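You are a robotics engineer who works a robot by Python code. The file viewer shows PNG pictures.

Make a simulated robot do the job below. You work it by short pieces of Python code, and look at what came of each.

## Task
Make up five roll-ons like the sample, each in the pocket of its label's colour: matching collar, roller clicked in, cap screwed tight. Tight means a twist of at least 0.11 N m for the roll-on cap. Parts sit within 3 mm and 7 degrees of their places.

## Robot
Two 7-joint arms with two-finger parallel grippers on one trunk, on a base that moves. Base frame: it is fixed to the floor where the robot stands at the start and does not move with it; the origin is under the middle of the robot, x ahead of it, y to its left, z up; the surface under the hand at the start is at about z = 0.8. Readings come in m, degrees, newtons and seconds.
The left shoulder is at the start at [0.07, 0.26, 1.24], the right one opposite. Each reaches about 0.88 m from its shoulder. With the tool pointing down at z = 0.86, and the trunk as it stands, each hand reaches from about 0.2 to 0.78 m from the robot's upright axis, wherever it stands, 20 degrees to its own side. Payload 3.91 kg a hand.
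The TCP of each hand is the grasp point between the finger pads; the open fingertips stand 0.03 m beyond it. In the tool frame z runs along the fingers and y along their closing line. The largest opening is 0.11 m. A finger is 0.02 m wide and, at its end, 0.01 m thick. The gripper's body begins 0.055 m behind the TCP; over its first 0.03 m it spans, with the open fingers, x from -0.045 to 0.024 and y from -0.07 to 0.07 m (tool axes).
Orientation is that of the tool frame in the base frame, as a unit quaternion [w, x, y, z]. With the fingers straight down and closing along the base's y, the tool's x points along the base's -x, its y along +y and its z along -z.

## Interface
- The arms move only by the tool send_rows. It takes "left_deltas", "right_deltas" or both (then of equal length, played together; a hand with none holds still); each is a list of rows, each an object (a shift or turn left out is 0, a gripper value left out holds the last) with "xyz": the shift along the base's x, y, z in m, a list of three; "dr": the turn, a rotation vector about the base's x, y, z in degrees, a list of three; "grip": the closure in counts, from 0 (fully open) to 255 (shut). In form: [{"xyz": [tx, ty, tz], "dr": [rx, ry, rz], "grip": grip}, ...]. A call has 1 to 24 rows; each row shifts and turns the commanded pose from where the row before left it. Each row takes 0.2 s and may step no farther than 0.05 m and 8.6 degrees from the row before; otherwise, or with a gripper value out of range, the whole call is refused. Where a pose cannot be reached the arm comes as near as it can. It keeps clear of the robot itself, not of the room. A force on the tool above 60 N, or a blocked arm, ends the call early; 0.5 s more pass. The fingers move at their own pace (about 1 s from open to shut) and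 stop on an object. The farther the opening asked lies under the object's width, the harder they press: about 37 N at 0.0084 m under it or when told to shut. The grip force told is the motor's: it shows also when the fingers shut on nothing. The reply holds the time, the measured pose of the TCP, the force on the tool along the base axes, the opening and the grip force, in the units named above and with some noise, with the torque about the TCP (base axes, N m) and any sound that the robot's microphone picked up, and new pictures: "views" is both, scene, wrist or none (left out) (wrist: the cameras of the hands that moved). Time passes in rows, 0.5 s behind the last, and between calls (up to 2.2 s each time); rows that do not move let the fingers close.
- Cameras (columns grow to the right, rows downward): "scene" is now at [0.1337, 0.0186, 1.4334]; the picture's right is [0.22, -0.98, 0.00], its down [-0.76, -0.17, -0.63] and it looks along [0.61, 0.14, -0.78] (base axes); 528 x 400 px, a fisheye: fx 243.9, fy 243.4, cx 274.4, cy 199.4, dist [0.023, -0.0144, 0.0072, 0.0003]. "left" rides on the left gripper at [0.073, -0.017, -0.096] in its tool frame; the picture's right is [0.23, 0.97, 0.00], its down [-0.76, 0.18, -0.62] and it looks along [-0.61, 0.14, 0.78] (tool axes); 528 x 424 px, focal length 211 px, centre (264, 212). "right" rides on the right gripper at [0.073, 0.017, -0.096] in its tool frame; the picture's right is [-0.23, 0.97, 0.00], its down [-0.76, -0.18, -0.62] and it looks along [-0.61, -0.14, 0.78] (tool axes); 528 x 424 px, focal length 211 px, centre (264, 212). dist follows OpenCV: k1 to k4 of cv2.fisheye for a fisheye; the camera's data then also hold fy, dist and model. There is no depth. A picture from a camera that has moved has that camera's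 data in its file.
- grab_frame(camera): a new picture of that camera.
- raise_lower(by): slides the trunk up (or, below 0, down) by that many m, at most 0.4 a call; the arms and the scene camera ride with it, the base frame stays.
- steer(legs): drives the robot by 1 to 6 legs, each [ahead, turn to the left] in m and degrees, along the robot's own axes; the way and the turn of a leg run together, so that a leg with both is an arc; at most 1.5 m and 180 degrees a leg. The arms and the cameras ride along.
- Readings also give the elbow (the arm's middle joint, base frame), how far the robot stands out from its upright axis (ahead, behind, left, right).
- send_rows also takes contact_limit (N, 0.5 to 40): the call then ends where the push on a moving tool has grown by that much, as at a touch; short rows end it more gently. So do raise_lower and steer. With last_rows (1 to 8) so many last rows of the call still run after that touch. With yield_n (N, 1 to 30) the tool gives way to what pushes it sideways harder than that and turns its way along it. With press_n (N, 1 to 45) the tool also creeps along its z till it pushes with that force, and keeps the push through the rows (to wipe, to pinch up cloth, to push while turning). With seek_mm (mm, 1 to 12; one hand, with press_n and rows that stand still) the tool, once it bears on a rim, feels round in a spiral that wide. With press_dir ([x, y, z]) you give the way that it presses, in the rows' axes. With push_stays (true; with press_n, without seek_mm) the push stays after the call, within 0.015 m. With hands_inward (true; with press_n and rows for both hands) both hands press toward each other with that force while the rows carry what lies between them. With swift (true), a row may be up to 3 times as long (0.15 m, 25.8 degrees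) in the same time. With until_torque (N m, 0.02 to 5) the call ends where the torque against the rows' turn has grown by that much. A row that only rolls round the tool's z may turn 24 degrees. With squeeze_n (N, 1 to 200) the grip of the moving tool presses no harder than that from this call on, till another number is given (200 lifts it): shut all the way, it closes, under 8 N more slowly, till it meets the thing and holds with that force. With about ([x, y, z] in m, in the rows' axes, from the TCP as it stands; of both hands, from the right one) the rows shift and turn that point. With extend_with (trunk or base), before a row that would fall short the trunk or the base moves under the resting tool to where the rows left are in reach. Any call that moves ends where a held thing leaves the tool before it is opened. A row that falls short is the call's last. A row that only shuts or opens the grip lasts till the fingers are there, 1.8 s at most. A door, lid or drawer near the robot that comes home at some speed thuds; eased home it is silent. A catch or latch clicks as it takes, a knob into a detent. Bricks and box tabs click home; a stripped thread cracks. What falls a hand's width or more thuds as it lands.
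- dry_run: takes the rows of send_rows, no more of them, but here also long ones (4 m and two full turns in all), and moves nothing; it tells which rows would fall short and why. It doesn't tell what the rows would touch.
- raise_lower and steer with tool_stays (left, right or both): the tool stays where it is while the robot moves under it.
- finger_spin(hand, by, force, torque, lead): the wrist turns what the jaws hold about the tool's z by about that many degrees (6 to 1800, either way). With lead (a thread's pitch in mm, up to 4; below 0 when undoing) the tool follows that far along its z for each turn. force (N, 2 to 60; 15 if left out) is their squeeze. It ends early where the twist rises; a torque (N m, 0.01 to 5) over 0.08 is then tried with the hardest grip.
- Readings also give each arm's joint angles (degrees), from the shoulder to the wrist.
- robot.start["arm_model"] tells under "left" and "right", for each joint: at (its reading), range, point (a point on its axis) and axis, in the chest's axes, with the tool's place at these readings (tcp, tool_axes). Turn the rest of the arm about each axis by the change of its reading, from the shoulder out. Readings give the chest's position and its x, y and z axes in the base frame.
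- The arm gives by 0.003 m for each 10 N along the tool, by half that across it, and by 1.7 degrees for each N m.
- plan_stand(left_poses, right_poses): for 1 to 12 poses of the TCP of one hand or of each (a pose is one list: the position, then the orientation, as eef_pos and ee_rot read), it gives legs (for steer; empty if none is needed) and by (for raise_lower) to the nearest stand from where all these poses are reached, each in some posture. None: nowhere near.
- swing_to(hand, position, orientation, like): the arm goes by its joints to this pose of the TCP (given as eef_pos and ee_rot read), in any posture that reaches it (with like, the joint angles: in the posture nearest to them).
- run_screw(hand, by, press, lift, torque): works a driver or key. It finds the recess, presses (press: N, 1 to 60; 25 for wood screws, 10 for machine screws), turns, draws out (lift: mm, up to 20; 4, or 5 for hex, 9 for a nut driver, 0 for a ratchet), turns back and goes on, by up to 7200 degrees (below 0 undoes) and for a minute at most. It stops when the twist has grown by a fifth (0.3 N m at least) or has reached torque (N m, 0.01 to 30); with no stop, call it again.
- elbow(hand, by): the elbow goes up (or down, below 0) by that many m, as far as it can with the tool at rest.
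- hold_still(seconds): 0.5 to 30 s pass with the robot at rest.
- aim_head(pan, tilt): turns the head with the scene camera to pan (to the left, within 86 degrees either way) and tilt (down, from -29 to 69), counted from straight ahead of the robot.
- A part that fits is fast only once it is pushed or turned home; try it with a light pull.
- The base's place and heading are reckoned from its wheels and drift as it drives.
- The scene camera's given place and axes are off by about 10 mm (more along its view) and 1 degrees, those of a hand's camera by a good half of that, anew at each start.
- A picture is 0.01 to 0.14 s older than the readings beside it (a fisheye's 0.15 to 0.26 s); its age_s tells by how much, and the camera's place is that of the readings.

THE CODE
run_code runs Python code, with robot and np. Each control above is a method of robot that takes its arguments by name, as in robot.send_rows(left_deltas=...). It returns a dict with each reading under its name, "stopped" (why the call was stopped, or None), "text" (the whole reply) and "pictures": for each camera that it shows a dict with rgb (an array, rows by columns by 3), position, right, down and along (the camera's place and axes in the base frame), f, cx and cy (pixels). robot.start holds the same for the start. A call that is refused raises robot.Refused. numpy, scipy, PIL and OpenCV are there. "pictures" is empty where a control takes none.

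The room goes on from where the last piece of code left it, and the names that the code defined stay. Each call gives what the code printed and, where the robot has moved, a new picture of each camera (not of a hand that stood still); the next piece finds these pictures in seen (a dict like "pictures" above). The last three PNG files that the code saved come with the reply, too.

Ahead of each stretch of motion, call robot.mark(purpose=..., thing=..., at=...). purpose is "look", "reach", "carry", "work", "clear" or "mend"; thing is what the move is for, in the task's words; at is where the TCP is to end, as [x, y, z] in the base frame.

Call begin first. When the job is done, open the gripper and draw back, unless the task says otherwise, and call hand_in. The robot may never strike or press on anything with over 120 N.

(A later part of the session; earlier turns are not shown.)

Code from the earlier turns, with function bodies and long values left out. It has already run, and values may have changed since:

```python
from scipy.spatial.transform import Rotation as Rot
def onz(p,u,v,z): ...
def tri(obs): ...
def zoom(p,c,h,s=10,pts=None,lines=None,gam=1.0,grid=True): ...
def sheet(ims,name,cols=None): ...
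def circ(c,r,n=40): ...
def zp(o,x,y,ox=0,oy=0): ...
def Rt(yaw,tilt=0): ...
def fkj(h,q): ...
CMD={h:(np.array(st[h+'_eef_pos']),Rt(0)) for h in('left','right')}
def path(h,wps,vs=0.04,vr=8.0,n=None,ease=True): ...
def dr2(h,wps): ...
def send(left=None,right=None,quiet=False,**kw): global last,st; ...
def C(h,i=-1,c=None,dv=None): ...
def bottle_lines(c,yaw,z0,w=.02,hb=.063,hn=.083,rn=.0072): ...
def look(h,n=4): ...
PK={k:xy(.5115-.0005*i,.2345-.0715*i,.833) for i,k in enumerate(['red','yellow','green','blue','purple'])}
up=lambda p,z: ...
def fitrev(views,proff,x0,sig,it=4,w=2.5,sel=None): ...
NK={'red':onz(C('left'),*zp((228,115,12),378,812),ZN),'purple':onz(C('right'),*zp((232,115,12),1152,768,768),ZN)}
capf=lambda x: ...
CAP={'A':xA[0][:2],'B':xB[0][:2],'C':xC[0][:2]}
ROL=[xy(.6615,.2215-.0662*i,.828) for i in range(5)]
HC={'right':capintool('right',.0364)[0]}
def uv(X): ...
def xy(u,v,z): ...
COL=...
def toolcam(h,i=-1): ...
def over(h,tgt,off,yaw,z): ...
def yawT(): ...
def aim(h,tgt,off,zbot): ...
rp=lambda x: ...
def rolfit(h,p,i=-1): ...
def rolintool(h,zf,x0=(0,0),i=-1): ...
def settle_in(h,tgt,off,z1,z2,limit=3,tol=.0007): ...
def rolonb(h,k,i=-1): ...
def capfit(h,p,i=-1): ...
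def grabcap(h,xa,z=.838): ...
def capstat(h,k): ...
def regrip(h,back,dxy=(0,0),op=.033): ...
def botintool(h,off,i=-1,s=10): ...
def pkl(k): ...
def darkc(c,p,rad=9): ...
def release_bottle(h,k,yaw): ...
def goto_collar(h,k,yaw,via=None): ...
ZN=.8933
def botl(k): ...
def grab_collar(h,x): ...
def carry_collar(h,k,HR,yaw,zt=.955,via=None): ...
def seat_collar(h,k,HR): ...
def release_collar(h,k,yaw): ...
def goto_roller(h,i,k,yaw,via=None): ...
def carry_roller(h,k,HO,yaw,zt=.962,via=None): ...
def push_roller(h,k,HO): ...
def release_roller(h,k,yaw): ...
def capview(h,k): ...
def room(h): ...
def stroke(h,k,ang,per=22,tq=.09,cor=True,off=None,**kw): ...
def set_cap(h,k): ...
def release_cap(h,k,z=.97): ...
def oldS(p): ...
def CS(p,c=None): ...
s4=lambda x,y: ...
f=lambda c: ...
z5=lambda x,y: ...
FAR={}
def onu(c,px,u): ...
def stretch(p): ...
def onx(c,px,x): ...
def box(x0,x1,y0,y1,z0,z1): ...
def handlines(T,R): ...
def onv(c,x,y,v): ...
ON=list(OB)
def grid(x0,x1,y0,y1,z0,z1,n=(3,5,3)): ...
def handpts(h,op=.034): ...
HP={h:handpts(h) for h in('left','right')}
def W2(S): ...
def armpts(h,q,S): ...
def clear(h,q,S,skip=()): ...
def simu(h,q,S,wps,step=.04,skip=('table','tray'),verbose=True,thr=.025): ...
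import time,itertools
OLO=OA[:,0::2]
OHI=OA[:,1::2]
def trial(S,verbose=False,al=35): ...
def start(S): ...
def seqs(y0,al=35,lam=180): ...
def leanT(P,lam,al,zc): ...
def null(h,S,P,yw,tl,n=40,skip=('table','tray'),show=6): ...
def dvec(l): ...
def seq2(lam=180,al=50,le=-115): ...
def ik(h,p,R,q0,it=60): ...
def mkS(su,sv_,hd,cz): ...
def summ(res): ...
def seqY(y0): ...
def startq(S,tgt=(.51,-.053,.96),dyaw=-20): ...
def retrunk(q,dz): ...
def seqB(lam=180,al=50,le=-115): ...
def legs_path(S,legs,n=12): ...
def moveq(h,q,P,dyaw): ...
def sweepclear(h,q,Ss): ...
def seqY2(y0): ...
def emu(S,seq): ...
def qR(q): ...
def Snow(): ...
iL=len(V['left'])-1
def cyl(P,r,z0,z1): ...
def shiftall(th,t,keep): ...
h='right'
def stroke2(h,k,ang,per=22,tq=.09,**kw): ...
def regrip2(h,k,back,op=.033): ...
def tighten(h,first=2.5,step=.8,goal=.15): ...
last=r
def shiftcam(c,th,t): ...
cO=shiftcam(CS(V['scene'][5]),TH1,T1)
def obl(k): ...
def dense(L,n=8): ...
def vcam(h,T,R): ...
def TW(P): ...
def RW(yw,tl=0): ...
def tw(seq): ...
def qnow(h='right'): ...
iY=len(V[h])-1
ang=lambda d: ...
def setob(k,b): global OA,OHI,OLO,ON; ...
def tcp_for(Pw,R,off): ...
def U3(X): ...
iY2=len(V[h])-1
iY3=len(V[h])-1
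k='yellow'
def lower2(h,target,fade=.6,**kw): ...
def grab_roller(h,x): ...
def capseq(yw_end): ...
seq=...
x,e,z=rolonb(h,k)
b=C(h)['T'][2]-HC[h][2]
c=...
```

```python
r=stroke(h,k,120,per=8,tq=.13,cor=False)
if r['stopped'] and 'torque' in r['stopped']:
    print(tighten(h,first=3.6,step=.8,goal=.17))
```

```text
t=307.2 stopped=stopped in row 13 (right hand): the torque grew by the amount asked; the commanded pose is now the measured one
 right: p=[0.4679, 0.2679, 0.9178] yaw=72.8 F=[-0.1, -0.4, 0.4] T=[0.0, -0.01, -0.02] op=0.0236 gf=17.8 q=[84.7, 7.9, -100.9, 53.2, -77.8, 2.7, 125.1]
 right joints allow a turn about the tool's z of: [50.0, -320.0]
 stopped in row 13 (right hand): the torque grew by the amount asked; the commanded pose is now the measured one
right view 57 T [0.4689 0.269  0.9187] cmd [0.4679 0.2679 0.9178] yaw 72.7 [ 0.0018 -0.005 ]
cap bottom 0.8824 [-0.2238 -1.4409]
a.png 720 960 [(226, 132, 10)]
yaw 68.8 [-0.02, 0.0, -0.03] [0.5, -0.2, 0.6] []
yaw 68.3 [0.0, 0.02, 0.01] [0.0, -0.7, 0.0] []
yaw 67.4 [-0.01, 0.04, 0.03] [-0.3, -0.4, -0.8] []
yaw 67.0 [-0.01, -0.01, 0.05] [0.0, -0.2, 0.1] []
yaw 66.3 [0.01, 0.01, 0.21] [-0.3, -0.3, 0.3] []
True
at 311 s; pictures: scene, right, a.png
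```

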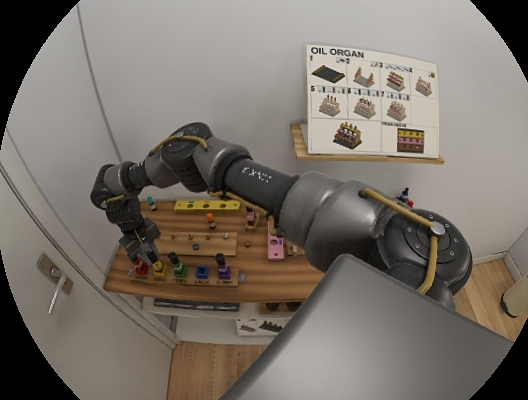

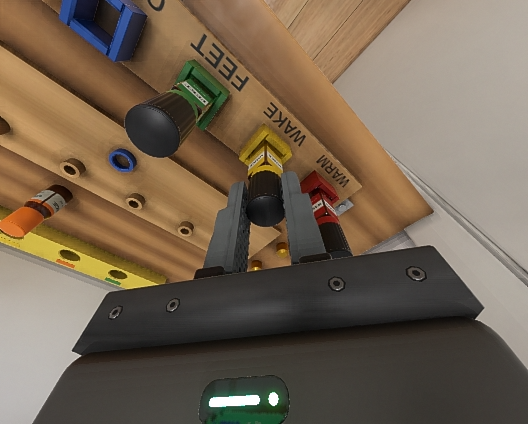

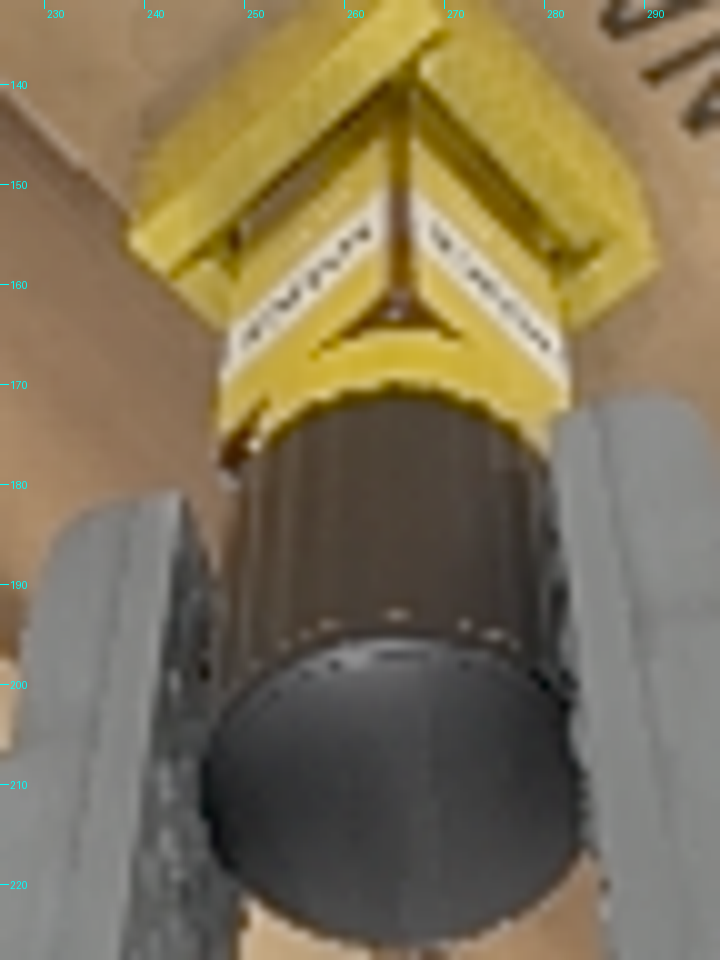

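```python
release_cap(h,k,z=.965)
ims=[]
for i in(iY,iY2,iY3):
    c=C(h,i);Ls=bottle_lines(FAR['blue'],7.3+yawT(),.8,.02,.0615,.0815)+[circ(xy(.768,-.7755,.855),.0095),circ(xy(.768,-.7755,.8),.0115)]
    ims.append(zoom(c,xy(.8,-.777,.842),(32,48),9,gam=.7,lines=Ls))
sheet(ims,'a.png')
```

```text
t=312.3 stopped=None
 right: p=[0.469, 0.2671, 0.964] yaw=68.1 F=[-1.3, -0.1, 0.3] T=[-0.01, 0.01, -0.02] op=0.0396 gf=0.0 q=[94.7, 8.2, -113.7, 61.6, -72.0, 14.9, 138.4]
 right joints allow a turn about the tool's z of: [40.0, -330.0]
right view 58 T [0.4697 0.2678 0.9639] cmd [0.4679 0.2679 0.965 ] yaw 68.1 [ 0.0018 -0.0057]
a.png 576 864 [(123, 197, 9), (60, 180, 9), (45, 212, 9)]
at 312 s; pictures: scene, right, a.png
```

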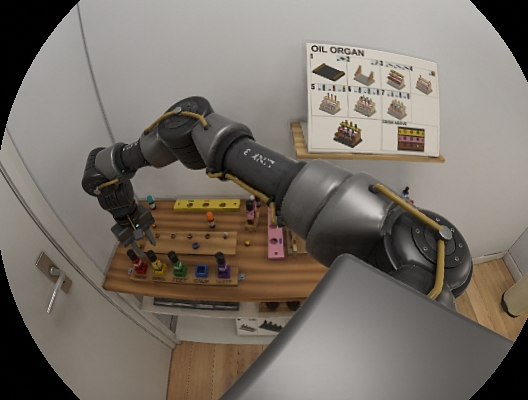

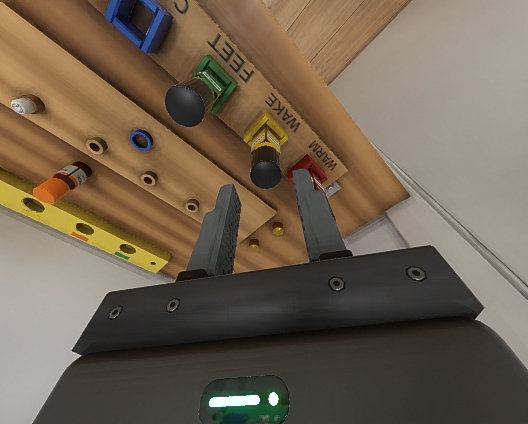

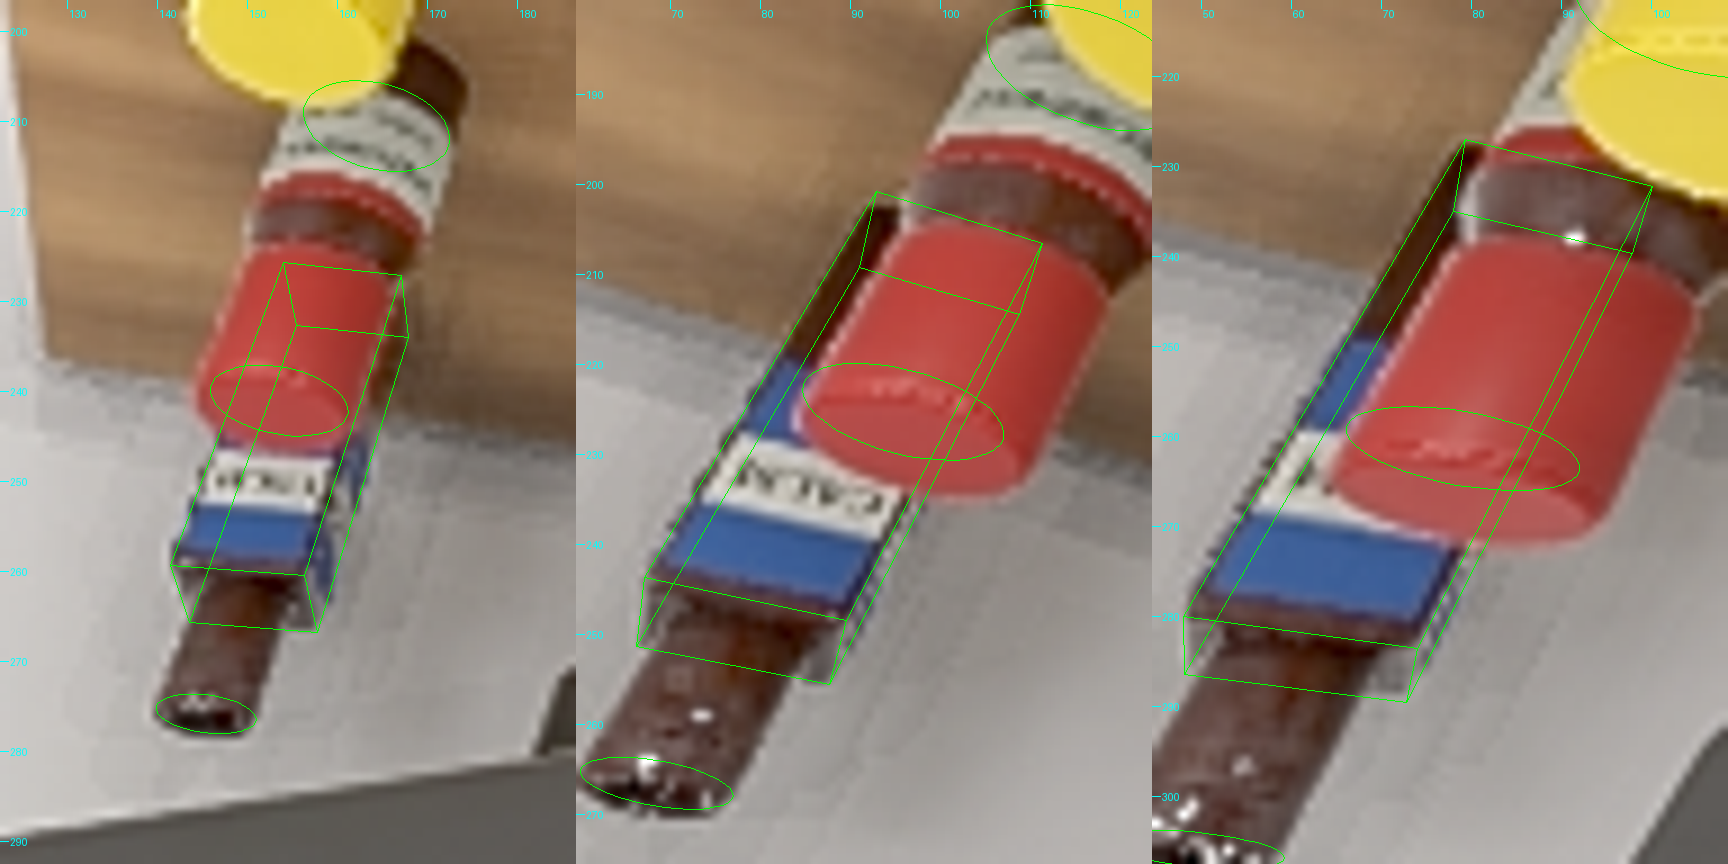

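```python
os_=[(123,197,9),(60,180,9),(45,212,9)]
X,e=tri([(C(h,i),*zp(o_,*p_,576*j)) for j,(i,o_,p_) in enumerate(zip((iY,iY2,iY3),os_,((280,417),(908,450),(1462,502))))]);print('red top',U3(X),e);RED=U3(X)
X,e=tri([(C(h,iY),155.7,199.6),(C(h,iY2),129.5,183),(C(h,iY3),113.5,226)]);print('yellow dropper top',U3(X),e)
X,e=tri([(C(h,iY),158.7,130.7),(C(h,iY2),178.5,110),(C(h,iY3),167,150)]);print('white dropper top',U3(X),e)
cl=C('left',iL);x,e=fitrev([cl],capf,[*CAP['E'][:2],.0124,.8,.83],[.004,.004,1e-5,1e-5,1e-5],it=6,w=3);print('cap E (left view)',uv(x),e)
p=look('scene',10);cN2=CS(p)
L=cyl(CAP['E'],.0124,.8,.83)+dense(obl('pn1 c')+obl('rail1'))
sheet([zoom(cl,(450,235),(70,48),6,gam=.8,lines=L),zoom(cN2,(315,205),(35,24),12,gam=.8,lines=L)],'a.png')
sheet([zoom(cl,(450,235),(70,48),6,gam=.8),zoom(cO,(205,150),(35,24),12,gam=.8,lines=L)],'b.png')
```

```text
red top [ 0.7605 -0.7739  0.8627] [array([-0.3,  0.4]), array([ 0.3, -0.4]), array([ 0.4, -0.1])]
yellow dropper top [ 0.6714 -0.7723  0.8661] [array([-0.1,  0.4]), array([ 0.9, -0.3]), array([-0.8, -0.1])]
white dropper top [ 0.5961 -0.7725  0.8645] [array([-0.2,  2.3]), array([ 1.3, -2.2]), array([ 0.1, -0.7])]
cap E (left view) [ 0.8256 -0.3432] 0.12908416132412898
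a.png 840 576 [(380, 187, 6), (280, 181, 12)]
b.png 840 576 [(380, 187, 6), (170, 126, 12)]
at 312 s; pictures: a.png, b.png
```

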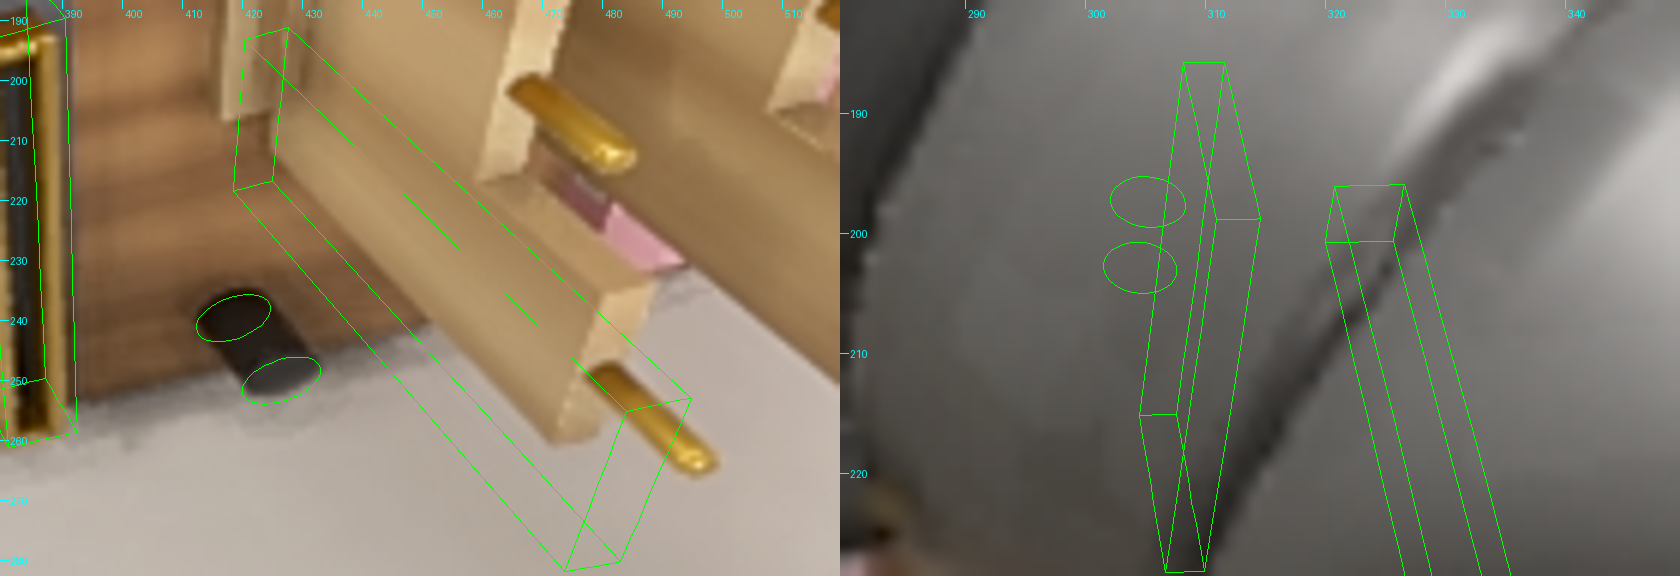

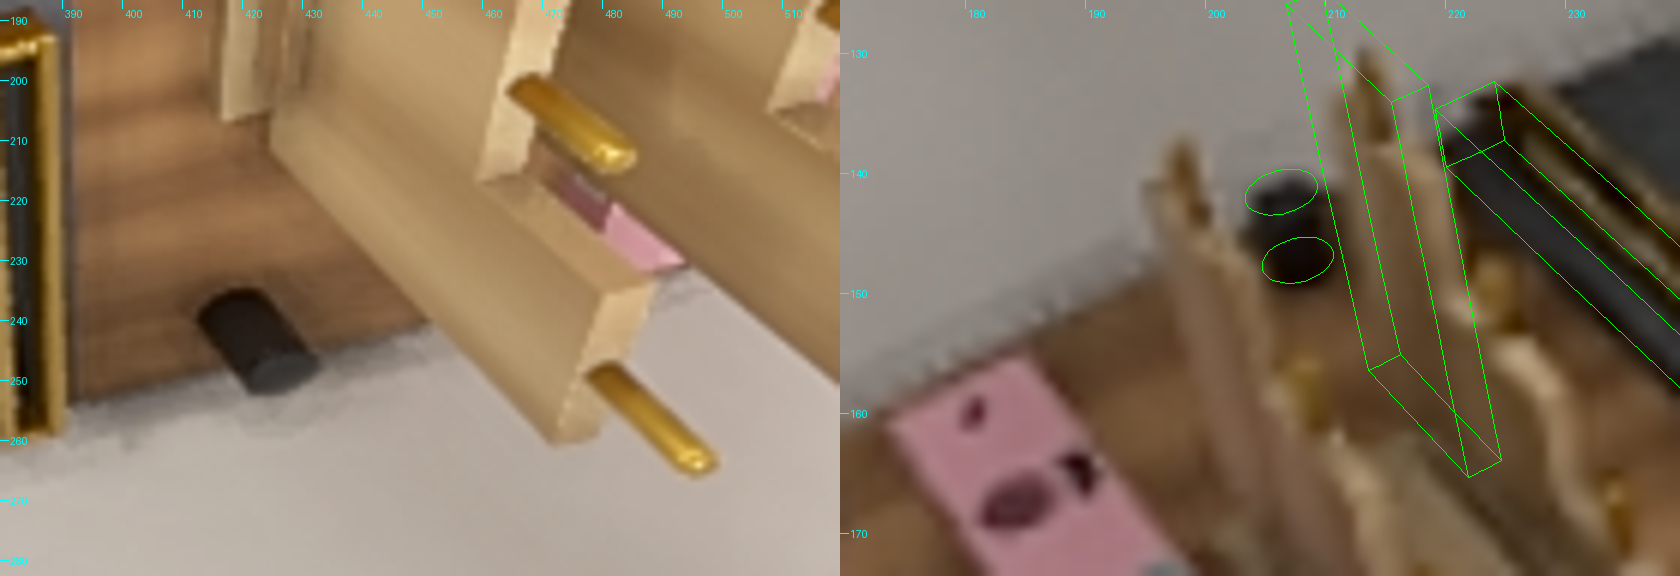

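```python
for k_,(u_,v_) in dict(dred=(.7605,-.774),dyel=(.674,-.773),dwhite=(.596,-.773),dblue=(.556,-.721)).items(): setob(k_,(u_-.011,u_+.011,v_-.011,v_+.011,.8,.865))
setob('ro yellow',(.498,.524,.15,.176,.8,.913))
b0=onz(cl,424.5,211,.8);print('panel 2 back corner',uv(b0));print('top',onv(cl,472,260.5,uv(b0)[1]),'pin',onv(cl,496,263.5,uv(b0)[1]+.005),'front',uv(onz(cl,433.5,124,.8)))
print('rail',uv(onz(cl,387,193,.825)),uv(onz(cl,388,258.5,.825)),uv(onz(cl,375,196,.825)))
def clear(h,q,S,skip=()):
    Cc,rr,nm,pts=armpts(h,q,S)
    d=np.maximum(OLO[None]-Cc[:,None],Cc[:,None]-OHI[None]);D=np.linalg.norm(np.maximum(d,0),axis=2)+np.minimum(d.max(2),0)-rr[:,None]
    a=np.array([.672,1.135]);e=np.array([.5,.866]);w=Cc[:,[0,2]]-a;s=np.clip(w@e,0,.42);dn=np.linalg.norm(w-s[:,None]*e,axis=1)
    dp=np.hypot(dn,np.maximum(0,np.maximum(-.73-Cc[:,1],Cc[:,1]+.30)))-rr
    out={k:(D[:,j].min(),nm[D[:,j].argmin()]) for j,k in enumerate(ON) if k not in skip};out['poster']=(dp.min(),nm[dp.argmin()])
    return out
BB=uv(FAR['blue']);LAM=187.3
def seqBB(al):
    B=leanT(BB,LAM,al,.846);d=dvec(LAM);Pk=leanT(uv(PK['blue']),0,al,.858)
    return [('v',(.54,-.25,.96),120,-10),('v',(.58,-.55,.94),165,-al+10),('v',(.70,-.74,.935),185,-al),('bpre',B+d*.035+[0,0,.04],LAM,-al),('bbot',B,LAM,-al),('blift',B+[0,.004,.035],LAM,-al),('bout',(.76,-.70,.915),LAM+5,-al),
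      ('v',(.62,-.55,.93),215,-al),('v',(.54,-.3,.96),270,-al),('v',(.555,-.1,.975),320,-al),('v',Pk+[.03,-.005,.075],355,-al),('bpk',Pk+[0,0,.035],360,-al),('bpk',Pk,360,-al)]
S=Snow();out=[]
for hd,cz,al in itertools.product((22,28,34),(1.15,1.21,1.27),(35,42,50)):
    S2=(S[0],S[1],hd,cz);q=qnow()
    # present pose rides along with the trunk and the turn, after a small rise
    q0_,_=ik('right',*(lambda p,R,_,__:(p+[-.05,-.1,max(0,1.27-cz)*.6],Rot.from_matrix(R)))(*fkj('right',q)),q)
    q,res=simu('right',q0_,S2,seqBB(al),step=.06,verbose=False)
    if res: out.append((len(res),hd,cz,al,*summ(res[1:] or res)))
for o in sorted(out,key=lambda o:(-o[0],-o[-1][0])): print(o)
```

```text
panel 2 back corner [ 0.7452 -0.336 ]
top [ 0.7436 -0.336   0.9227] pin [ 0.7155 -0.331   0.9497] front [ 0.5676 -0.3352]
rail [ 0.651  -0.4132] [ 0.8374 -0.4168] [ 0.65   -0.4326]
(13, 34, 1.27, 35, 'J2 0..113 J3min -146 J4 21..126 J5 -73..20 J7 -160..-18', (-0.029, 'shelf', 'blift', 'J5'))
(13, 28, 1.21, 35, 'J2 -9..107 J3min -146 J4 39..128 J5 -81..-6 J7 -164..-8', (-0.038, 'shelf', 'blift', 'J5'))
(12, 22, 1.15, 42, 'J2 -13..99 J3min -146 J4 18..132 J5 -82..29 J7 -118..0', (-0.008, 'shelf', 'blift', 'J5'))
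(10, 22, 1.27, 42, 'J2 17..89 J3min -145 J4 23..124 J5 -55..13 J7 -124..-10', (0.001, 'shelf', 'v', 'J6'))
(10, 28, 1.27, 42, 'J2 27..104 J3min -146 J4 29..127 J5 -61..19 J7 -127..-14', (0.001, 'shelf', 'blift', 'J5'))
(10, 22, 1.21, 42, 'J2 18..96 J3min -146 J4 42..128 J5 -71..0 J7 -121..-3', (-0.004, 'shelf', 'blift', 'J5'))
(10, 28, 1.21, 42, 'J2 28..110 J3min -146 J4 46..132 J5 -80..3 J7 -123..-5', (-0.007, 'shelf', 'blift', 'J5'))
(10, 22, 1.27, 50, 'J2 19..91 J3min -145 J4 27..126 J5 -51..24 J7 -121..-9', (-0.011, 'shelf', 'v', 'J5'))
(10, 22, 1.21, 50, 'J2 20..100 J3min -146 J4 46..132 J5 -71..13 J7 -118..1', (-0.013, 'shelf', 'v', 'J5'))
(10, 22, 1.15, 50, 'J2 22..104 J3min -145 J4 55..136 J5 -81..0 J7 -114..6', (-0.014, 'shelf', 'v', 'J5'))
(10, 28, 1.27, 50, 'J2 29..105 J3min -146 J4 29..129 J5 -54..31 J7 -127..-16', (-0.014, 'shelf', 'v', 'J5'))
(10, 28, 1.27, 35, 'J2 25..102 J3min -146 J4 21..123 J5 -64..9 J7 -126..-14', (-0.029, 'shelf', 'blift', 'J5'))
(10, 22, 1.21, 35, 'J2 17..91 J3min -144 J4 33..125 J5 -71..-10 J7 -123..-7', (-0.037, 'shelf', 'blift', 'J5'))
(10, 22, 1.15, 35, 'J2 18..92 J3min -137 J4 39..127 J5 -82..-25 J7 -125..-4', (-0.042, 'shelf', 'blift', 'J5'))
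(4, 34, 1.27, 50, 'J2 104..120 J3min -143 J4 52..131 J5 -57..-25 J7 -122..-25', (0.033, 'shelf', 'v', 'hand'))
(4, 34, 1.27, 42, 'J2 102..117 J3min -146 J4 44..129 J5 -68..-39 J7 -128..-19', (0.022, 'brk2b', 'v', 'hand'))
(4, 22, 1.27, 35, 'J2 68..86 J3min -144 J4 46..120 J5 -57..-5 J7 -77..-11', (0.002, 'shelf', 'bpre', 'J5'))
(3, 28, 1.21, 50, 'J2 88..117 J3min -138 J4 88..135 J5 -78..-44 J7 -103..0', (0.033, 'shelf', 'v', 'hand'))
(1, 34, 1.21, 35, 'J2 40..40 J3min -118 J4 123..123 J5 -79..-79 J7 82..82', (0.081, 'poster', 'v', 'elbow'))
(1, 34, 1.21, 42, 'J2 40..40 J3min -118 J4 123..123 J5 -79..-79 J7 82..82', (0.081, 'poster', 'v', 'elbow'))
(1, 34, 1.21, 50, 'J2 40..40 J3min -118 J4 123..123 J5 -79..-79 J7 82..82', (0.081, 'poster', 'v', 'elbow'))
(1, 28, 1.15, 35, 'J2 32..32 J3min -114 J4 117..117 J5 -81..-81 J7 77..77', (0.065, 'shelf', 'v', 'J6'))
(1, 28, 1.15, 42, 'J2 32..32 J3min -114 J4 117..117 J5 -81..-81 J7 77..77', (0.065, 'shelf', 'v', 'J6'))
(1, 28, 1.15, 50, 'J2 32..32 J3min -114 J4 117..117 J5 -81..-81 J7 77..77', (0.065, 'shelf', 'v', 'J6'))
(1, 34, 1.15, 35, 'J2 41..41 J3min -115 J4 124..124 J5 -82..-82 J7 82..82', (0.065, 'shelf', 'v', 'elbow'))
(1, 34, 1.15, 42, 'J2 41..41 J3min -115 J4 124..124 J5 -82..-82 J7 82..82', (0.065, 'shelf', 'v', 'elbow'))
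(1, 34, 1.15, 50, 'J2 41..41 J3min -115 J4 124..124 J5 -82..-82 J7 82..82', (0.065, 'shelf', 'v', 'elbow'))
at 312 s; pictures: none, as the robot has not moved
```

```python
setob('pn1 c',(.696,.748,-.338,-.324,.8,.925));setob('pn1 pin',(.708,.724,-.337,-.325,.9,.952));setob('rail1',(.648,.84,-.434,-.411,.8,.826))
def emu(S2,seq):
    """poses for a stand S2, expressed for a dry run from the present stand"""
    A,t=W2(S2);S=Snow();A0,t0=W2(S)
    return [(TW(A0@(A.T@(np.array(P)-t))+t0),RW(yw-S2[2]+S[2],tl)) for _,P,yw,tl in seq]
def seqpick(al):
    B=leanT(BB,LAM,al,.846);d=dvec(LAM)
    return [('v',(.55,-.05,.965),85,-5),('v',(.55,-.28,.95),125,-25),('v',(.60,-.56,.93),168,-al),('v',(.70,-.75,.93),185,-al),('bpre',B+d*.035+[0,0,.04],LAM,-al),('bbot',B,LAM,-al)]
def seqplace(al):
    Pk=leanT(uv(PK['blue']),0,al,.858)
    return [('v',(.62,-.55,.93),215,-al),('v',(.52,-.3,.96),265,-al),('v',(.535,-.12,.99),300,-al),('v',(.55,0,.975),340,-al),('v',Pk+[.01,0,.07],360,-al),('bpk',Pk+[0,0,.035],360,-al),('bpk',Pk,360,-al)]
S=Snow()
for hd,cz in itertools.product((S[2],42,35,28),(1.27,1.2,1.13)):
    S2=(S[0],S[1],hd,cz);al=50
    t1=dr2(h,emu(S2,seqpick(al)));t2=dr2(h,emu(S2,[('v',(.55,-.05,.965),85,-5),('v',(.53,-.2,.965),180,-20)]+seqplace(al)[1:]))
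    print('hd %.0f cz %.2f'%(hd,cz),'| pick:',t1[:150],'| place:',t2[:150])
```

```text
hd 50 cz 1.27 | pick: right hand would fall short: row 3, 4, 5, 6 (row 3: joint 3, 5 at its end (1 is at the shoulder); short by 0.237 m and 41.0 degrees; another posture o | place: right hand would fall short: row 3, 4 (row 3: joint 3, 4 at its end (1 is at the shoulder); short by 0.096 m and 85.0 degrees; another posture of the 
hd 50 cz 1.20 | pick: right hand would fall short: row 3, 4, 5, 6 (row 3: joint 3, 4, 5 at its end (1 is at the shoulder); short by 0.263 m and 45.0 degrees; another postur | place: right hand would fall short: row 2, 3, 4, 5 (row 2: joint 3, 4 at its end (1 is at the shoulder); short by 0.014 m and 8.0 degrees; another posture of
hd 50 cz 1.13 | pick: right hand would fall short: row 3, 4, 5, 6 (row 3: joint 3, 4, 5 at its end (1 is at the shoulder); short by 0.279 m and 48.0 degrees; another postur | place: right hand would fall short: row 2, 3, 4, 5 (row 2: joint 3, 4 at its end (1 is at the shoulder); short by 0.019 m and 12.0 degrees; another posture o
hd 42 cz 1.27 | pick: right hand would fall short: row 3, 4 (row 3: joint 3, 5 at its end (1 is at the shoulder); short by 0.196 m and 34.0 degrees; another posture of the  | place: every row is in reach
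hd 42 cz 1.20 | pick: right hand would fall short: row 3, 4, 5, 6 (row 3: joint 3, 4, 5 at its end (1 is at the shoulder); short by 0.216 m and 37.0 degrees; another postur | place: right hand would fall short: row 3, 4 (row 3: joint 3, 4 at its end (1 is at the shoulder); short by 0.091 m and 80.0 degrees; another posture of the 
hd 42 cz 1.13 | pick: right hand would fall short: row 3, 4, 5, 6 (row 3: joint 3, 4, 5 at its end (1 is at the shoulder); short by 0.227 m and 39.0 degrees; another postur | place: right hand would fall short: row 3, 4 (row 3: joint 3, 4 at its end (1 is at the shoulder); short by 0.095 m and 83.0 degrees; another posture of the 
hd 35 cz 1.27 | pick: right hand would fall short: row 3 (row 3: joint 3, 5 at its end (1 is at the shoulder); short by 0.155 m and 27.0 degrees; another posture of the arm | place: right hand would fall short: row 7, 8 (row 7: joint 3 at its end (1 is at the shoulder); short by 0.024 m and 1.0 degrees; another posture of the arm 
hd 35 cz 1.20 | pick: right hand would fall short: row 3, 4, 5 (row 3: joint 3, 5 at its end (1 is at the shoulder); short by 0.174 m and 30.0 degrees; another posture of t | place: right hand would fall short: row 3 (row 3: joint 3, 4 at its end (1 is at the shoulder); short by 0.066 m and 57.0 degrees; another posture of the arm
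hd 35 cz 1.13 | pick: right hand would fall short: row 3, 4, 5, 6 (row 3: joint 3, 4, 5 at its end (1 is at the shoulder); short by 0.175 m and 31.0 degrees; another postur | place: right hand would fall short: row 3, 4 (row 3: joint 3, 4 at its end (1 is at the shoulder); short by 0.075 m and 66.0 degrees; another posture of the 
hd 28 cz 1.27 | pick: every row is in reach | place: right hand would fall short: row 6, 7, 8 (row 6: joint 3 at its end (1 is at the shoulder); short by 0.006 m and 3.0 degrees; the last pose is in reac
hd 28 cz 1.20 | pick: right hand would fall short: row 3 (row 3: joint 3, 5 at its end (1 is at the shoulder); short by 0.12 m and 20.0 degrees; another posture of the arm  | place: right hand would fall short: row 8 (row 8: joint 3 at its end (1 is at the shoulder); short by 0.009 m and 0.0 degrees; another posture of the arm rea
hd 28 cz 1.13 | pick: right hand would fall short: row 3, 4 (row 3: joint 3, 4, 5 at its end (1 is at the shoulder); short by 0.125 m and 21.0 degrees; another posture of t | place: every row is in reach
at 312 s; pictures: scene
```

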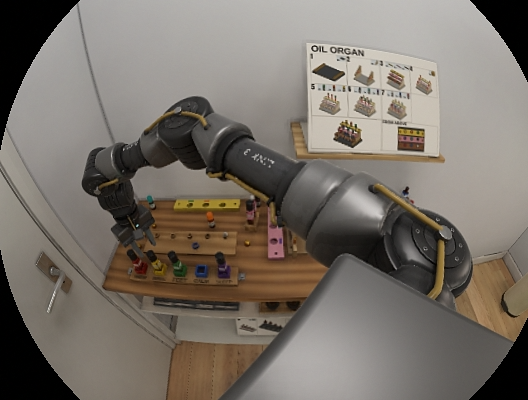

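```python
def wv(u,v,z,lam,al,nm='v'):
    return (nm,tuple(np.array([u,v,z])-dvec(lam)*.19*np.sin(np.radians(al))),lam,-al)
def seqpick(al):
    B=leanT(BB,LAM,al,.846);d=dvec(LAM)
    return [('v',(.56,-.05,.965),90,0),('v',(.56,-.28,.955),130,0),wv(.56,-.52,.935,165,15),wv(.56,-.70,.925,182,al-8),('bpre',B+d*.04+[0,0,.045],LAM,-al),('bbot',B,LAM,-al)]
def seqplace(al):
    B=leanT(BB,LAM,al,.846);Pk=leanT(uv(PK['blue']),0,al,.858)
    return [('blift',B+[0,.003,.04],LAM,-al),wv(.60,-.76,.92,200,al),wv(.555,-.66,.93,240,al),wv(.545,-.47,.955,272,al),wv(.57,-.27,.995,290,al),wv(.66,-.10,.995,325,al),('v',Pk+[.012,0,.075],358,-al),('bpk',Pk+[0,0,.035],360,-al),('bpk',Pk,360,-al)]
for hd,cz,al in itertools.product((S[2],42,35),(1.27,1.2,1.14),(48,)):
    S2=(S[0],S[1],hd,cz);sq1=seqpick(al);sq2=seqplace(al)
    t1=dr2(h,emu(S2,sq1+sq2))
    q,res=simu(h,qnow(),S2,sq1+sq2,verbose=False)
    print('hd %.0f cz %.2f'%(hd,cz),'|',t1[:230],'|',len(res),summ(res[1:]) if len(res)>1 else '')
```

```text
hd 50 cz 1.27 | right hand would fall short: row 6 (row 6: joint 3 at its end (1 is at the shoulder); short by 0.004 m and 0.0 degrees; another posture of the arm reaches the last pose; with extend_with the robot looks for a place from which the  | 5 ('J2 79..139 J3min -126 J4 47..129 J5 -74..-33 J7 -117..58', (0.02, 'brk2b', 'bpre', 'hand'))
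hd 50 cz 1.20 | right hand would fall short: row 3, 4, 5, 6, 7, 8, 9, 10, 11, 12 (row 3: joint 3, 5 at its end (1 is at the shoulder); short by 0.236 m and 35.0 degrees; another posture of the arm reaches the last pose; with extend_with the robot | 2 ('J2 78..78 J3min -135 J4 134..134 J5 -82..-82 J7 61..61', (0.051, 'poster', 'v', 'elbow'))
hd 50 cz 1.14 | right hand would fall short: row 2, 3, 4, 5, 6, 7, 8, 9, 10, 11, 12 (row 2: joint 3, 5 at its end (1 is at the shoulder); short by 0.004 m and 1.0 degrees; another posture of the arm reaches the last pose; with extend_with the rob | 1 
hd 42 cz 1.27 | right hand would fall short: row 11, 12, 13, 14, 15 (row 11: joint 3, 5 at its end (1 is at the shoulder); short by 0.147 m and 14.0 degrees; another posture of the arm reaches the last pose; with extend_with the robot looks for a | 5 ('J2 64..132 J3min -128 J4 51..124 J5 -82..-39 J7 -122..58', (0.02, 'brk2b', 'bpre', 'hand'))
hd 42 cz 1.20 | right hand would fall short: row 3, 4, 5, 6, 7, 8, 9, 10 (row 3: joint 3, 5 at its end (1 is at the shoulder); short by 0.151 m and 22.0 degrees; another posture of the arm reaches the last pose; with extend_with the robot looks f | 2 ('J2 66..66 J3min -122 J4 128..128 J5 -77..-77 J7 61..61', (0.059, 'shelf', 'v', 'J6'))
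hd 42 cz 1.14 | right hand would fall short: row 3, 4, 5, 6, 7, 8, 9, 10, 11 (row 3: joint 3, 5 at its end (1 is at the shoulder); short by 0.182 m and 26.0 degrees; another posture of the arm reaches the last pose; with extend_with the robot loo | 2 ('J2 65..65 J3min -122 J4 129..129 J5 -82..-82 J7 62..62', (0.059, 'shelf', 'v', 'J6'))
hd 35 cz 1.27 | right hand would fall short: row 6, 7, 10, 11, 12, 13, 14, 15 (row 6: joint 1, 3 at its end (1 is at the shoulder); short by 0.025 m and 0.0 degrees; another posture of the arm reaches the last pose; with extend_with the robot loo | 5 ('J2 51..123 J3min -142 J4 55..118 J5 -73..-34 J7 -114..57', (0.02, 'brk2b', 'bpre', 'hand'))
hd 35 cz 1.20 | right hand would fall short: row 3, 4, 5, 6, 7, 8, 9 (row 3: joint 3, 5 at its end (1 is at the shoulder); short by 0.061 m and 8.0 degrees; another posture of the arm reaches the last pose; with extend_with the robot looks for a  | 2 ('J2 53..53 J3min -124 J4 122..122 J5 -71..-71 J7 60..60', (0.059, 'shelf', 'v', 'J6'))
hd 35 cz 1.14 | right hand would fall short: row 3, 4, 5, 6, 7, 8, 9, 10 (row 3: joint 3, 5 at its end (1 is at the shoulder); short by 0.1 m and 15.0 degrees; another posture of the arm reaches the last pose; with extend_with the robot looks for | 2 ('J2 54..54 J3min -119 J4 123..123 J5 -77..-77 J7 60..60', (0.059, 'shelf', 'v', 'J6'))
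at 312 s; pictures: scene
```

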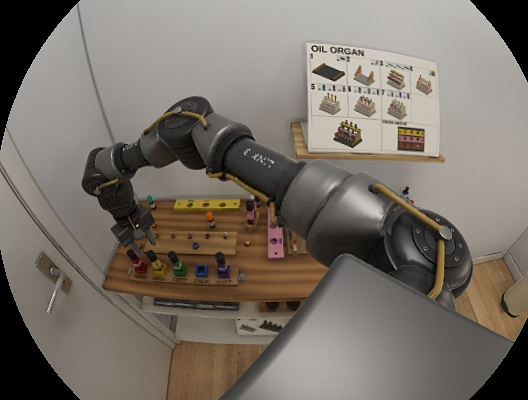

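```python
al=50
simu(h,qnow(),S,seqpick(al),thr=.03)
B=leanT(BB,LAM,al,.846)
for hd,cz in((S[2],1.27),(S[2],1.2),(S[2],1.14),(40,1.27),(40,1.2)):
    print(hd,cz);null(h,(S[0],S[1],hd,cz),B,LAM,-al,n=60,show=4)
for hd,cz in((S[2],1.27),):
    print('place',hd,cz);null(h,(S[0],S[1],hd,cz),leanT(uv(PK['blue']),0,al,.858),0,-al,n=60,show=4)
```

```text
v         [ 101   42 -118  106  -68    2  112] elb [ 0.61 -0.26  1.32] ro yellow:21(hand) ro green:21(hand) ro purple:23(hand)
v         [ 110   79 -126  129  -74   -8   58] elb [ 0.58 -0.5   1.29] ro purple:26(hand)
v         [ 101  122 -111  118  -75  -23  -31] elb [ 0.39 -0.69  1.23] 
v         [ 111  140 -112   89  -38  -11 -102] elb [ 0.28 -0.7   1.16] 
bpre      [ 119  126 -120   48  -32   18 -119] elb [ 0.37 -0.68  1.16] brk2b:23(hand) dred:26(hand)
bbot FAIL at 1.00 [ 127.  121. -129.   37.  -30.   22. -120.]
49.69757782701642 1.27
    [168 120 -42  11 -29 -49 128] elb [ 0.46 -0.6   1.11] dred:15(hand) dyel:36(hand) wall:39(hand)
    [167 120 -41  10 -29 -48 128] elb [ 0.46 -0.6   1.11] dred:15(hand) dyel:36(hand) wall:39(hand)
    [-30  66 -32  11  29  35 -52] elb [ 0.46 -0.61  1.11] dred:15(hand) dyel:36(hand) wall:39(hand)
    [167 112   3   3  27 -45  60] elb [ 0.46 -0.61  1.14] dred:15(hand) shelf:18(J5) dyel:36(hand)
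49.69757782701642 1.2
    [165 122 -56  27 -53 -50 163] elb [ 0.45 -0.6   1.03] dred:15(hand) dyel:36(hand) wall:39(hand)
    [ 127  119 -113   35  -43   15 -130] elb [ 0.42 -0.65  1.1 ] dred:15(hand) shelf:35(J5) dyel:36(hand)
    [-53  80 -58  25  54   4 -14] elb [ 0.48 -0.63  1.13] dred:15(hand) dyel:36(hand) wall:39(hand)
    [ 100  113 -146   46    6   26  -75] elb [ 0.43 -0.66  1.15] dred:15(hand) dyel:36(hand) wall:39(hand)
49.69757782701642 1.14
    [169 120 -52  36 -60 -61 171] elb [ 0.46 -0.6   0.98] dred:15(hand) dyel:36(hand) wall:39(hand)
    [ 110  120 -106   47  -40   16 -116] elb [ 0.4  -0.68  1.08] dred:15(hand) dyel:36(hand) shelf:38(J5)
    [-53  90 -90  31  65 -19   4] elb [ 0.51 -0.6   1.12] dred:15(hand) shelf:28(J5) dyel:36(hand)
    [  65  108 -142   50   32   20  -47] elb [ 0.45 -0.65  1.16] dred:15(hand) dyel:36(hand) wall:39(hand)
40 1.27
    [   7   72 -104   13   44   15  -22] elb [ 0.45 -0.64  1.12] dred:15(hand) dyel:36(hand) wall:39(hand)
    [   7   72 -104   14   44   14  -22] elb [ 0.45 -0.64  1.13] dred:15(hand) dyel:36(hand) wall:39(hand)
    [  7  76 -95  23  40  15 -33] elb [ 0.45 -0.65  1.15] dred:15(hand) dyel:36(hand) wall:39(hand)
    [-20  77 -38  36  17  23 -65] elb [ 0.44 -0.67  1.17] dred:15(hand) dyel:36(hand) wall:39(hand)
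40 1.2
    [ 157  116 -121   39  -52   -4 -142] elb [ 0.41 -0.67  1.06] dred:15(hand) dyel:36(hand) wall:39(hand)
    [ 115  105 -145   52   -9   19  -88] elb [ 0.4  -0.7   1.14] dred:15(hand) dyel:36(hand) wall:39(hand)
    [ -4  91 -79  47  35  12 -41] elb [ 0.46 -0.67  1.18] dred:15(hand) dyel:36(hand) wall:39(hand)
    [  43   92 -122   48   32   13  -45] elb [ 0.46 -0.67  1.18] dred:15(hand) dyel:36(hand) wall:39(hand)
place 49.69757782701642 1.27
    [  79   15 -131   34  -78   76  150] elb [ 0.53 -0.11  1.18] ro green:23(hand) ro purple:24(hand) ro yellow:84(hand)
    [  86   24 -137   57  -37   70 -171] elb [ 0.57 -0.16  1.22] ro green:23(hand) ro purple:24(hand) ro yellow:84(hand)
    [  87   25 -141   59  -28   71 -164] elb [ 0.57 -0.16  1.23] ro green:23(hand) ro purple:24(hand) ro yellow:84(hand)
    [  88   24 -146   61  -16   71 -155] elb [ 0.57 -0.16  1.24] ro green:23(hand) ro purple:24(hand) ro yellow:84(hand)
at 312 s; pictures: none, as the robot has not moved
```

```python
def RL(yw,lam,al): return Rot.from_rotvec(np.cross([0,0,1.],dvec(lam))*np.radians(al))*Rt(yw)
def RWg(yw,tl): return RW(yw,tl) if np.isscalar(yw) else Rot.from_euler('z',yawT(),degrees=True)*yw
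def tw(seq): return [(TW(P),RWg(yw,tl)) for _,P,yw,tl in seq]
def emu(S2,seq):
    A,t=W2(S2);S=Snow();A0,t0=W2(S)
    return [(TW(A0@(A.T@(np.array(P)-t))+t0),Rot.from_euler('z',S[2]-S2[2],degrees=True)*RWg(yw,tl)) for _,P,yw,tl in seq]
def wl(u,v,z,yw,lam,al,nm='v'): return (nm,tuple(np.array([u,v,z])-dvec(lam)*.19*np.sin(np.radians(al))),RL(yw,lam,al),0)
def seqpick(al):
    B=leanT(BB,LAM,al,.846);d=dvec(LAM)
    return [('v',(.511,.163,.965),56,0),wl(.56,-.05,.965,85,270,10),wl(.555,-.33,.955,120,265,30),wl(.555,-.56,.93,155,240,38),wl(.565,-.72,.915,180,200,al-3),('bpre',B+d*.04+[0,0,.04],LAM,-al),('bbot',B,LAM,-al)]
def seqplace(al):
    B=leanT(BB,LAM,al,.846);Pk=leanT(uv(PK['blue']),0,al,.858)
    return [('blift',B+[0,.003,.04],LAM,-al),wv(.60,-.76,.92,200,al),wv(.555,-.66,.93,240,al),wv(.545,-.47,.955,272,al),wv(.56,-.27,.99,290,al),wv(.65,-.10,.995,325,al),('v',Pk+[.012,0,.075],358,-al),('bpk',Pk+[0,0,.035],360,-al),('bpk',Pk,360,-al)]
for hd,cz,al in itertools.product((S[2],42),(1.22,1.18,1.14),(45,50)):
    S2=(S[0],S[1],hd,cz);sq1=seqpick(al);sq2=seqplace(al)
    t1=dr2(h,emu(S2,sq1+sq2))
    q,res=simu(h,qnow(),S2,sq1+sq2,verbose=False)
    print('hd %.0f cz %.2f al %d'%(hd,cz,al),'|',t1[:170],'|',len(res),summ(res[1:]) if len(res)>1 else '')
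```

```text
hd 50 cz 1.22 al 45 | every row is in reach | 16 ('J2 28..137 J3min -133 J4 35..133 J5 -67..-28 J7 -171..117', (-0.009, 'shelf', 'blift', 'J5'))
hd 50 cz 1.22 al 50 | every row is in reach | 16 ('J2 26..138 J3min -135 J4 39..133 J5 -67..-25 J7 -170..117', (0.014, 'shelf', 'blift', 'J5'))
hd 50 cz 1.18 al 45 | every row is in reach | 16 ('J2 29..138 J3min -131 J4 38..136 J5 -71..-41 J7 -169..118', (-0.006, 'shelf', 'blift', 'J5'))
hd 50 cz 1.18 al 50 | every row is in reach | 16 ('J2 28..139 J3min -139 J4 42..136 J5 -71..-33 J7 -162..118', (0.017, 'shelf', 'blift', 'J5'))
hd 50 cz 1.14 al 45 | every row is in reach | 16 ('J2 30..137 J3min -133 J4 39..137 J5 -82..-47 J7 -167..118', (-0.001, 'shelf', 'blift', 'J5'))
hd 50 cz 1.14 al 50 | every row is in reach | 16 ('J2 29..138 J3min -140 J4 44..137 J5 -82..-33 J7 -159..118', (0.018, 'brk2b', 'v', 'hand'))
hd 42 cz 1.22 al 45 | every row is in reach | 16 ('J2 14..125 J3min -146 J4 42..129 J5 -66..-24 J7 -165..113', (-0.004, 'shelf', 'blift', 'J5'))
hd 42 cz 1.22 al 50 | every row is in reach | 16 ('J2 12..126 J3min -146 J4 46..129 J5 -66..-16 J7 -169..113', (0.018, 'brk2b', 'v', 'hand'))
hd 42 cz 1.18 al 45 | every row is in reach | 16 ('J2 15..127 J3min -135 J4 48..131 J5 -70..-30 J7 -171..114', (-0.002, 'shelf', 'blift', 'J5'))
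hd 42 cz 1.18 al 50 | every row is in reach | 16 ('J2 14..129 J3min -139 J4 51..131 J5 -70..-27 J7 -165..114', (0.018, 'brk2b', 'v', 'hand'))
hd 42 cz 1.14 al 45 | every row is in reach | 16 ('J2 16..127 J3min -135 J4 49..132 J5 -74..-42 J7 -169..114', (0.001, 'shelf', 'blift', 'J5'))
hd 42 cz 1.14 al 50 | every row is in reach | 16 ('J2 16..129 J3min -140 J4 53..132 J5 -74..-33 J7 -160..114', (0.018, 'brk2b', 'v', 'hand'))
at 312 s; pictures: scene
```

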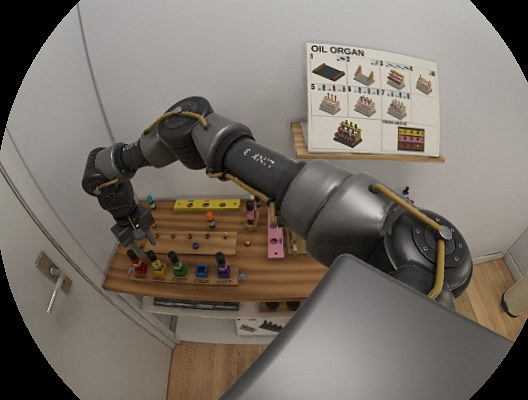

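```python
HP0=handpts('right')
def hold(al=None,zc=None,w=.01,hgt=.0815):
    """add a held upright thing to the hand model"""
    if al is None: HP['right']=HP0;return
    T=leanT((0,0),0,al,zc);R=Rt(0,-al).as_matrix();P=grid(-w,w,-w,w,.8,.8+hgt,(2,2,5));HP['right']=np.vstack([HP0,(P-T)@R])
setob('knob1',(.71,.735,-.745,-.72,.8,.816));setob('knob2',(.64,.665,-.725,-.70,.8,.816))
al=52;S2=S[:3]+(1.18,)
def seqplace(al):
    B=leanT(BB,LAM,al,.846);Pk=leanT(uv(PK['blue']),0,al,.858)
    return [('blift',B+[0,.003,.018],LAM,-al),('side',B+[-.012,.05,.038],LAM+8,-al),wv(.595,-.765,.92,208,al),wv(.555,-.66,.935,240,al),wv(.54,-.47,.96,272,al),wv(.555,-.27,.995,282,al),wv(.645,-.11,1.0,320,al),('v',Pk+[.014,0,.075],357,-al),('bpk',Pk+[0,0,.035],360,-al),('bpk',Pk,360,-al)]
hold();q,_=simu(h,qnow(),S2,seqpick(al),thr=.035);hold(al,.846);q,_=simu(h,q,S2,seqplace(al),thr=.035);hold()
CB=uv(COL['blue']);R5=uv(ROL[4]);NB=uv(PK['blue']);Pk=leanT(NB,0,al,.858)
yc=270
sq3=[('out',Pk+[.012,0,.05],355,-al+5),('up',(.53,.022,.955),320,-15),('v',(.59,.05,.93),yc+10,0),('bcol',(*CB,.84),yc,0),('up',(.58,.045,.94),yc,0),('neck',(*NB,.935),yc,0),('v',(.6,-.01,.94),yc,0),('rol',(*R5,.849),yc,0),('v',(.6,-.01,.95),yc,0),('neck',(*NB,.96),yc,0)]
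q3,_=simu(h,q,S2,sq3,thr=.025)
ale,le=45,238;E=leanT((.828,-.343),le,ale,.812);N=leanT(NB,310,ale,.9015)
sq4=[wl(.56,-.12,.975,265,275,15),wl(.555,-.36,.955,255,265,35),wl(.58,-.55,.92,240,240,ale),('epre',E+[-.075,-.075,.05],le,-ale),('epre',E+[-.012,-.02,.035],le,-ale),('E',E,le,-ale)]
q4,_=simu(h,q3,S2,sq4,thr=.035);hold(ale,.812,.0124,.03)
sq5=[('elift',E+[-.003,-.005,.02],le,-ale),('eout',E+[-.04,-.075,.04],le,-ale),wv(.58,-.57,.9,245,ale),wv(.545,-.47,.94,268,ale),wv(.555,-.27,.97,282,ale),('v',N+[.025,-.04,.045],305,-ale),('n',N+[0,0,.022],310,-ale),('n',N,310,-ale),('t',leanT(NB,240,ale,.9015),240,-ale),('vert',(*NB,.925),300,0),('vert',(*NB,.925),380,0)]
q5,_=simu(h,q4,S2,sq5,thr=.035);hold()
print(dr2(h,emu(S2,seqpick(al)+seqplace(al))));print(dr2(h,emu(S2,[sq3[2][:2]+(120,0)]+sq3[3:]+sq4+sq5)))
```

```text
v         [ 104    9 -111   64  -79   20  138] elb [ 0.5  -0.08  1.26] ro yellow:3(hand) ro green:32(hand) ro red:33(hand)
v         [ 108   46 -109  110  -71    6  119] elb [ 0.61 -0.29  1.26] ro green:21(hand) ro yellow:22(hand) ro purple:30(hand)
v         [ 113   98 -108  136  -66    0   58] elb [ 0.51 -0.6   1.16] ro purple:20(hand) poster:34(elbow)
v         [113 133 -97 118 -72   6 -29] elb [ 0.32 -0.7   1.08] pn1 b:18(hand) pn1 a:26(hand) pn0 b:26(hand)
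v         [113 140 -97  89 -52   2 -96] elb [ 0.28 -0.7   1.07] 
bpre      [ 111  129 -101   58  -41   12 -118] elb [ 0.35 -0.69  1.1 ] dred:19(hand) brk2b:34(hand)
bbot      [ 120  121 -113   43  -37   17 -121] elb [ 0.4  -0.67  1.09] dred:14(hand) dyel:33(hand)
blift     [ 117  121 -109   47  -39   15 -119] elb [ 0.4  -0.67  1.09] dred:21(hand)
side      [ 113  125 -104   60  -42   14 -119] elb [ 0.37 -0.68  1.1 ] shelf:29(J5) brk2b:29(hand) dred:34(hand)
v         [ 107  133 -100   73  -47   20 -124] elb [ 0.32 -0.7   1.1 ] rail2:21(hand) brk2b:22(hand) plate:33(hand)
v         [ 104  139 -100  103  -53   26 -130] elb [ 0.28 -0.71  1.11] brk2b:24(hand) rail2:24(hand)
v         [ 108  127 -105  131  -54   21 -120] elb [ 0.36 -0.69  1.11] pn1 a:9(hand) pn0 a:27(hand)
v         [ 116   91 -121  134  -35    5  -98] elb [ 0.54 -0.56  1.18] pn0 a:29(hand) ro purple:30(hand)
v         [ 110   60 -123  104  -29   41 -119] elb [ 0.61 -0.39  1.24] ro purple:10(hand) shelf:14(J5) poster:30(J5)
v         [ 107   31 -141   73  -31   76 -155] elb [ 0.59 -0.21  1.26] ro purple:30(hand) poster:31(elbow)
bpk       [ 103   29 -142   73  -29   74 -157] elb [ 0.58 -0.19  1.23] ro green:24(hand) ro purple:24(hand)
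bpk       [  99   28 -142   70  -27   73 -158] elb [ 0.58 -0.18  1.21] ro green:23(hand) ro purple:24(hand)
out       [ 107   32 -140   77  -31   68 -154] elb [ 0.59 -0.21  1.25] ro green:23(hand) ro purple:24(hand)
up        [ 118   36 -132  103  -46   22 -112] elb [ 0.58 -0.25  1.31] 
v         [ 112   24 -133   86  -58   22  -80] elb [ 0.56 -0.17  1.29] 
bcol      [ 100   22 -134   73  -53   20  -77] elb [ 0.56 -0.14  1.22] 
up        [ 113   26 -130   88  -61   21  -69] elb [ 0.56 -0.18  1.3 ] 
neck      [ 113   28 -126  106  -61   14  -55] elb [ 0.56 -0.19  1.3 ] 
v         [ 115   34 -131   95  -62   18  -72] elb [ 0.58 -0.23  1.3 ] 
rol       [ 105   37 -136   84  -54   15  -83] elb [ 0.6  -0.24  1.24] sample:22(hand)
v         [ 116   34 -131   96  -62   19  -72] elb [ 0.58 -0.23  1.3 ] 
neck      [ 116   28 -125  106  -63   16  -55] elb [ 0.56 -0.2   1.32] 
v         [ 122   54 -126  121  -58    6  -60] elb [ 0.6  -0.36  1.29] ro purple:26(hand)
v         [ 136  108 -122  136  -73    2  -83] elb [ 0.48 -0.62  1.1 ] 
v         [ 132  134 -103  112  -78    3 -120] elb [ 0.35 -0.66  1.01] pn1 b:-3(hand) pn0 b:18(hand) pn1 a:26(hand)
epre      [ 139  123 -117   90  -70    2 -129] elb [ 0.42 -0.64  1.03] shelf:-13(J5) poster:5(J5)
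epre      [ 153  113 -139   79  -60    4 -128] elb [ 0.48 -0.6   1.05] shelf:-15(J5) poster:4(J5) pn1 c:26(hand) wall:29(hand) rail1:30(hand)
E FAIL at 1.00 [ 157.  113. -146.   77.  -57.    4. -128.]
Traceback (most recent call last):
  File "code159", line 20, in <module>
    q5,_=simu(h,q4,S2,sq5,thr=.035);hold()
         ~~~~^^^^^^^^^^^^^^^^^^^^^^
  File "code95", line 37, in simu
    A,t=W2(S);Ar=Rot.from_matrix(A);p0,R0,_,_=fkj(h,q);R0=Rot.from_matrix(R0);res=[]
                                              ~~~^^^^^
  File "code8", line 14, in fkj
    M=rod(m['ax'][i],np.radians(q[i]-m['at'][i])); t=t+R@(m['pt'][i]-M@m['pt'][i]);R=R@M
                                ~^^^
TypeError: 'NoneType' object is not subscriptable
at 312 s; pictures: none, as the robot has not moved
```

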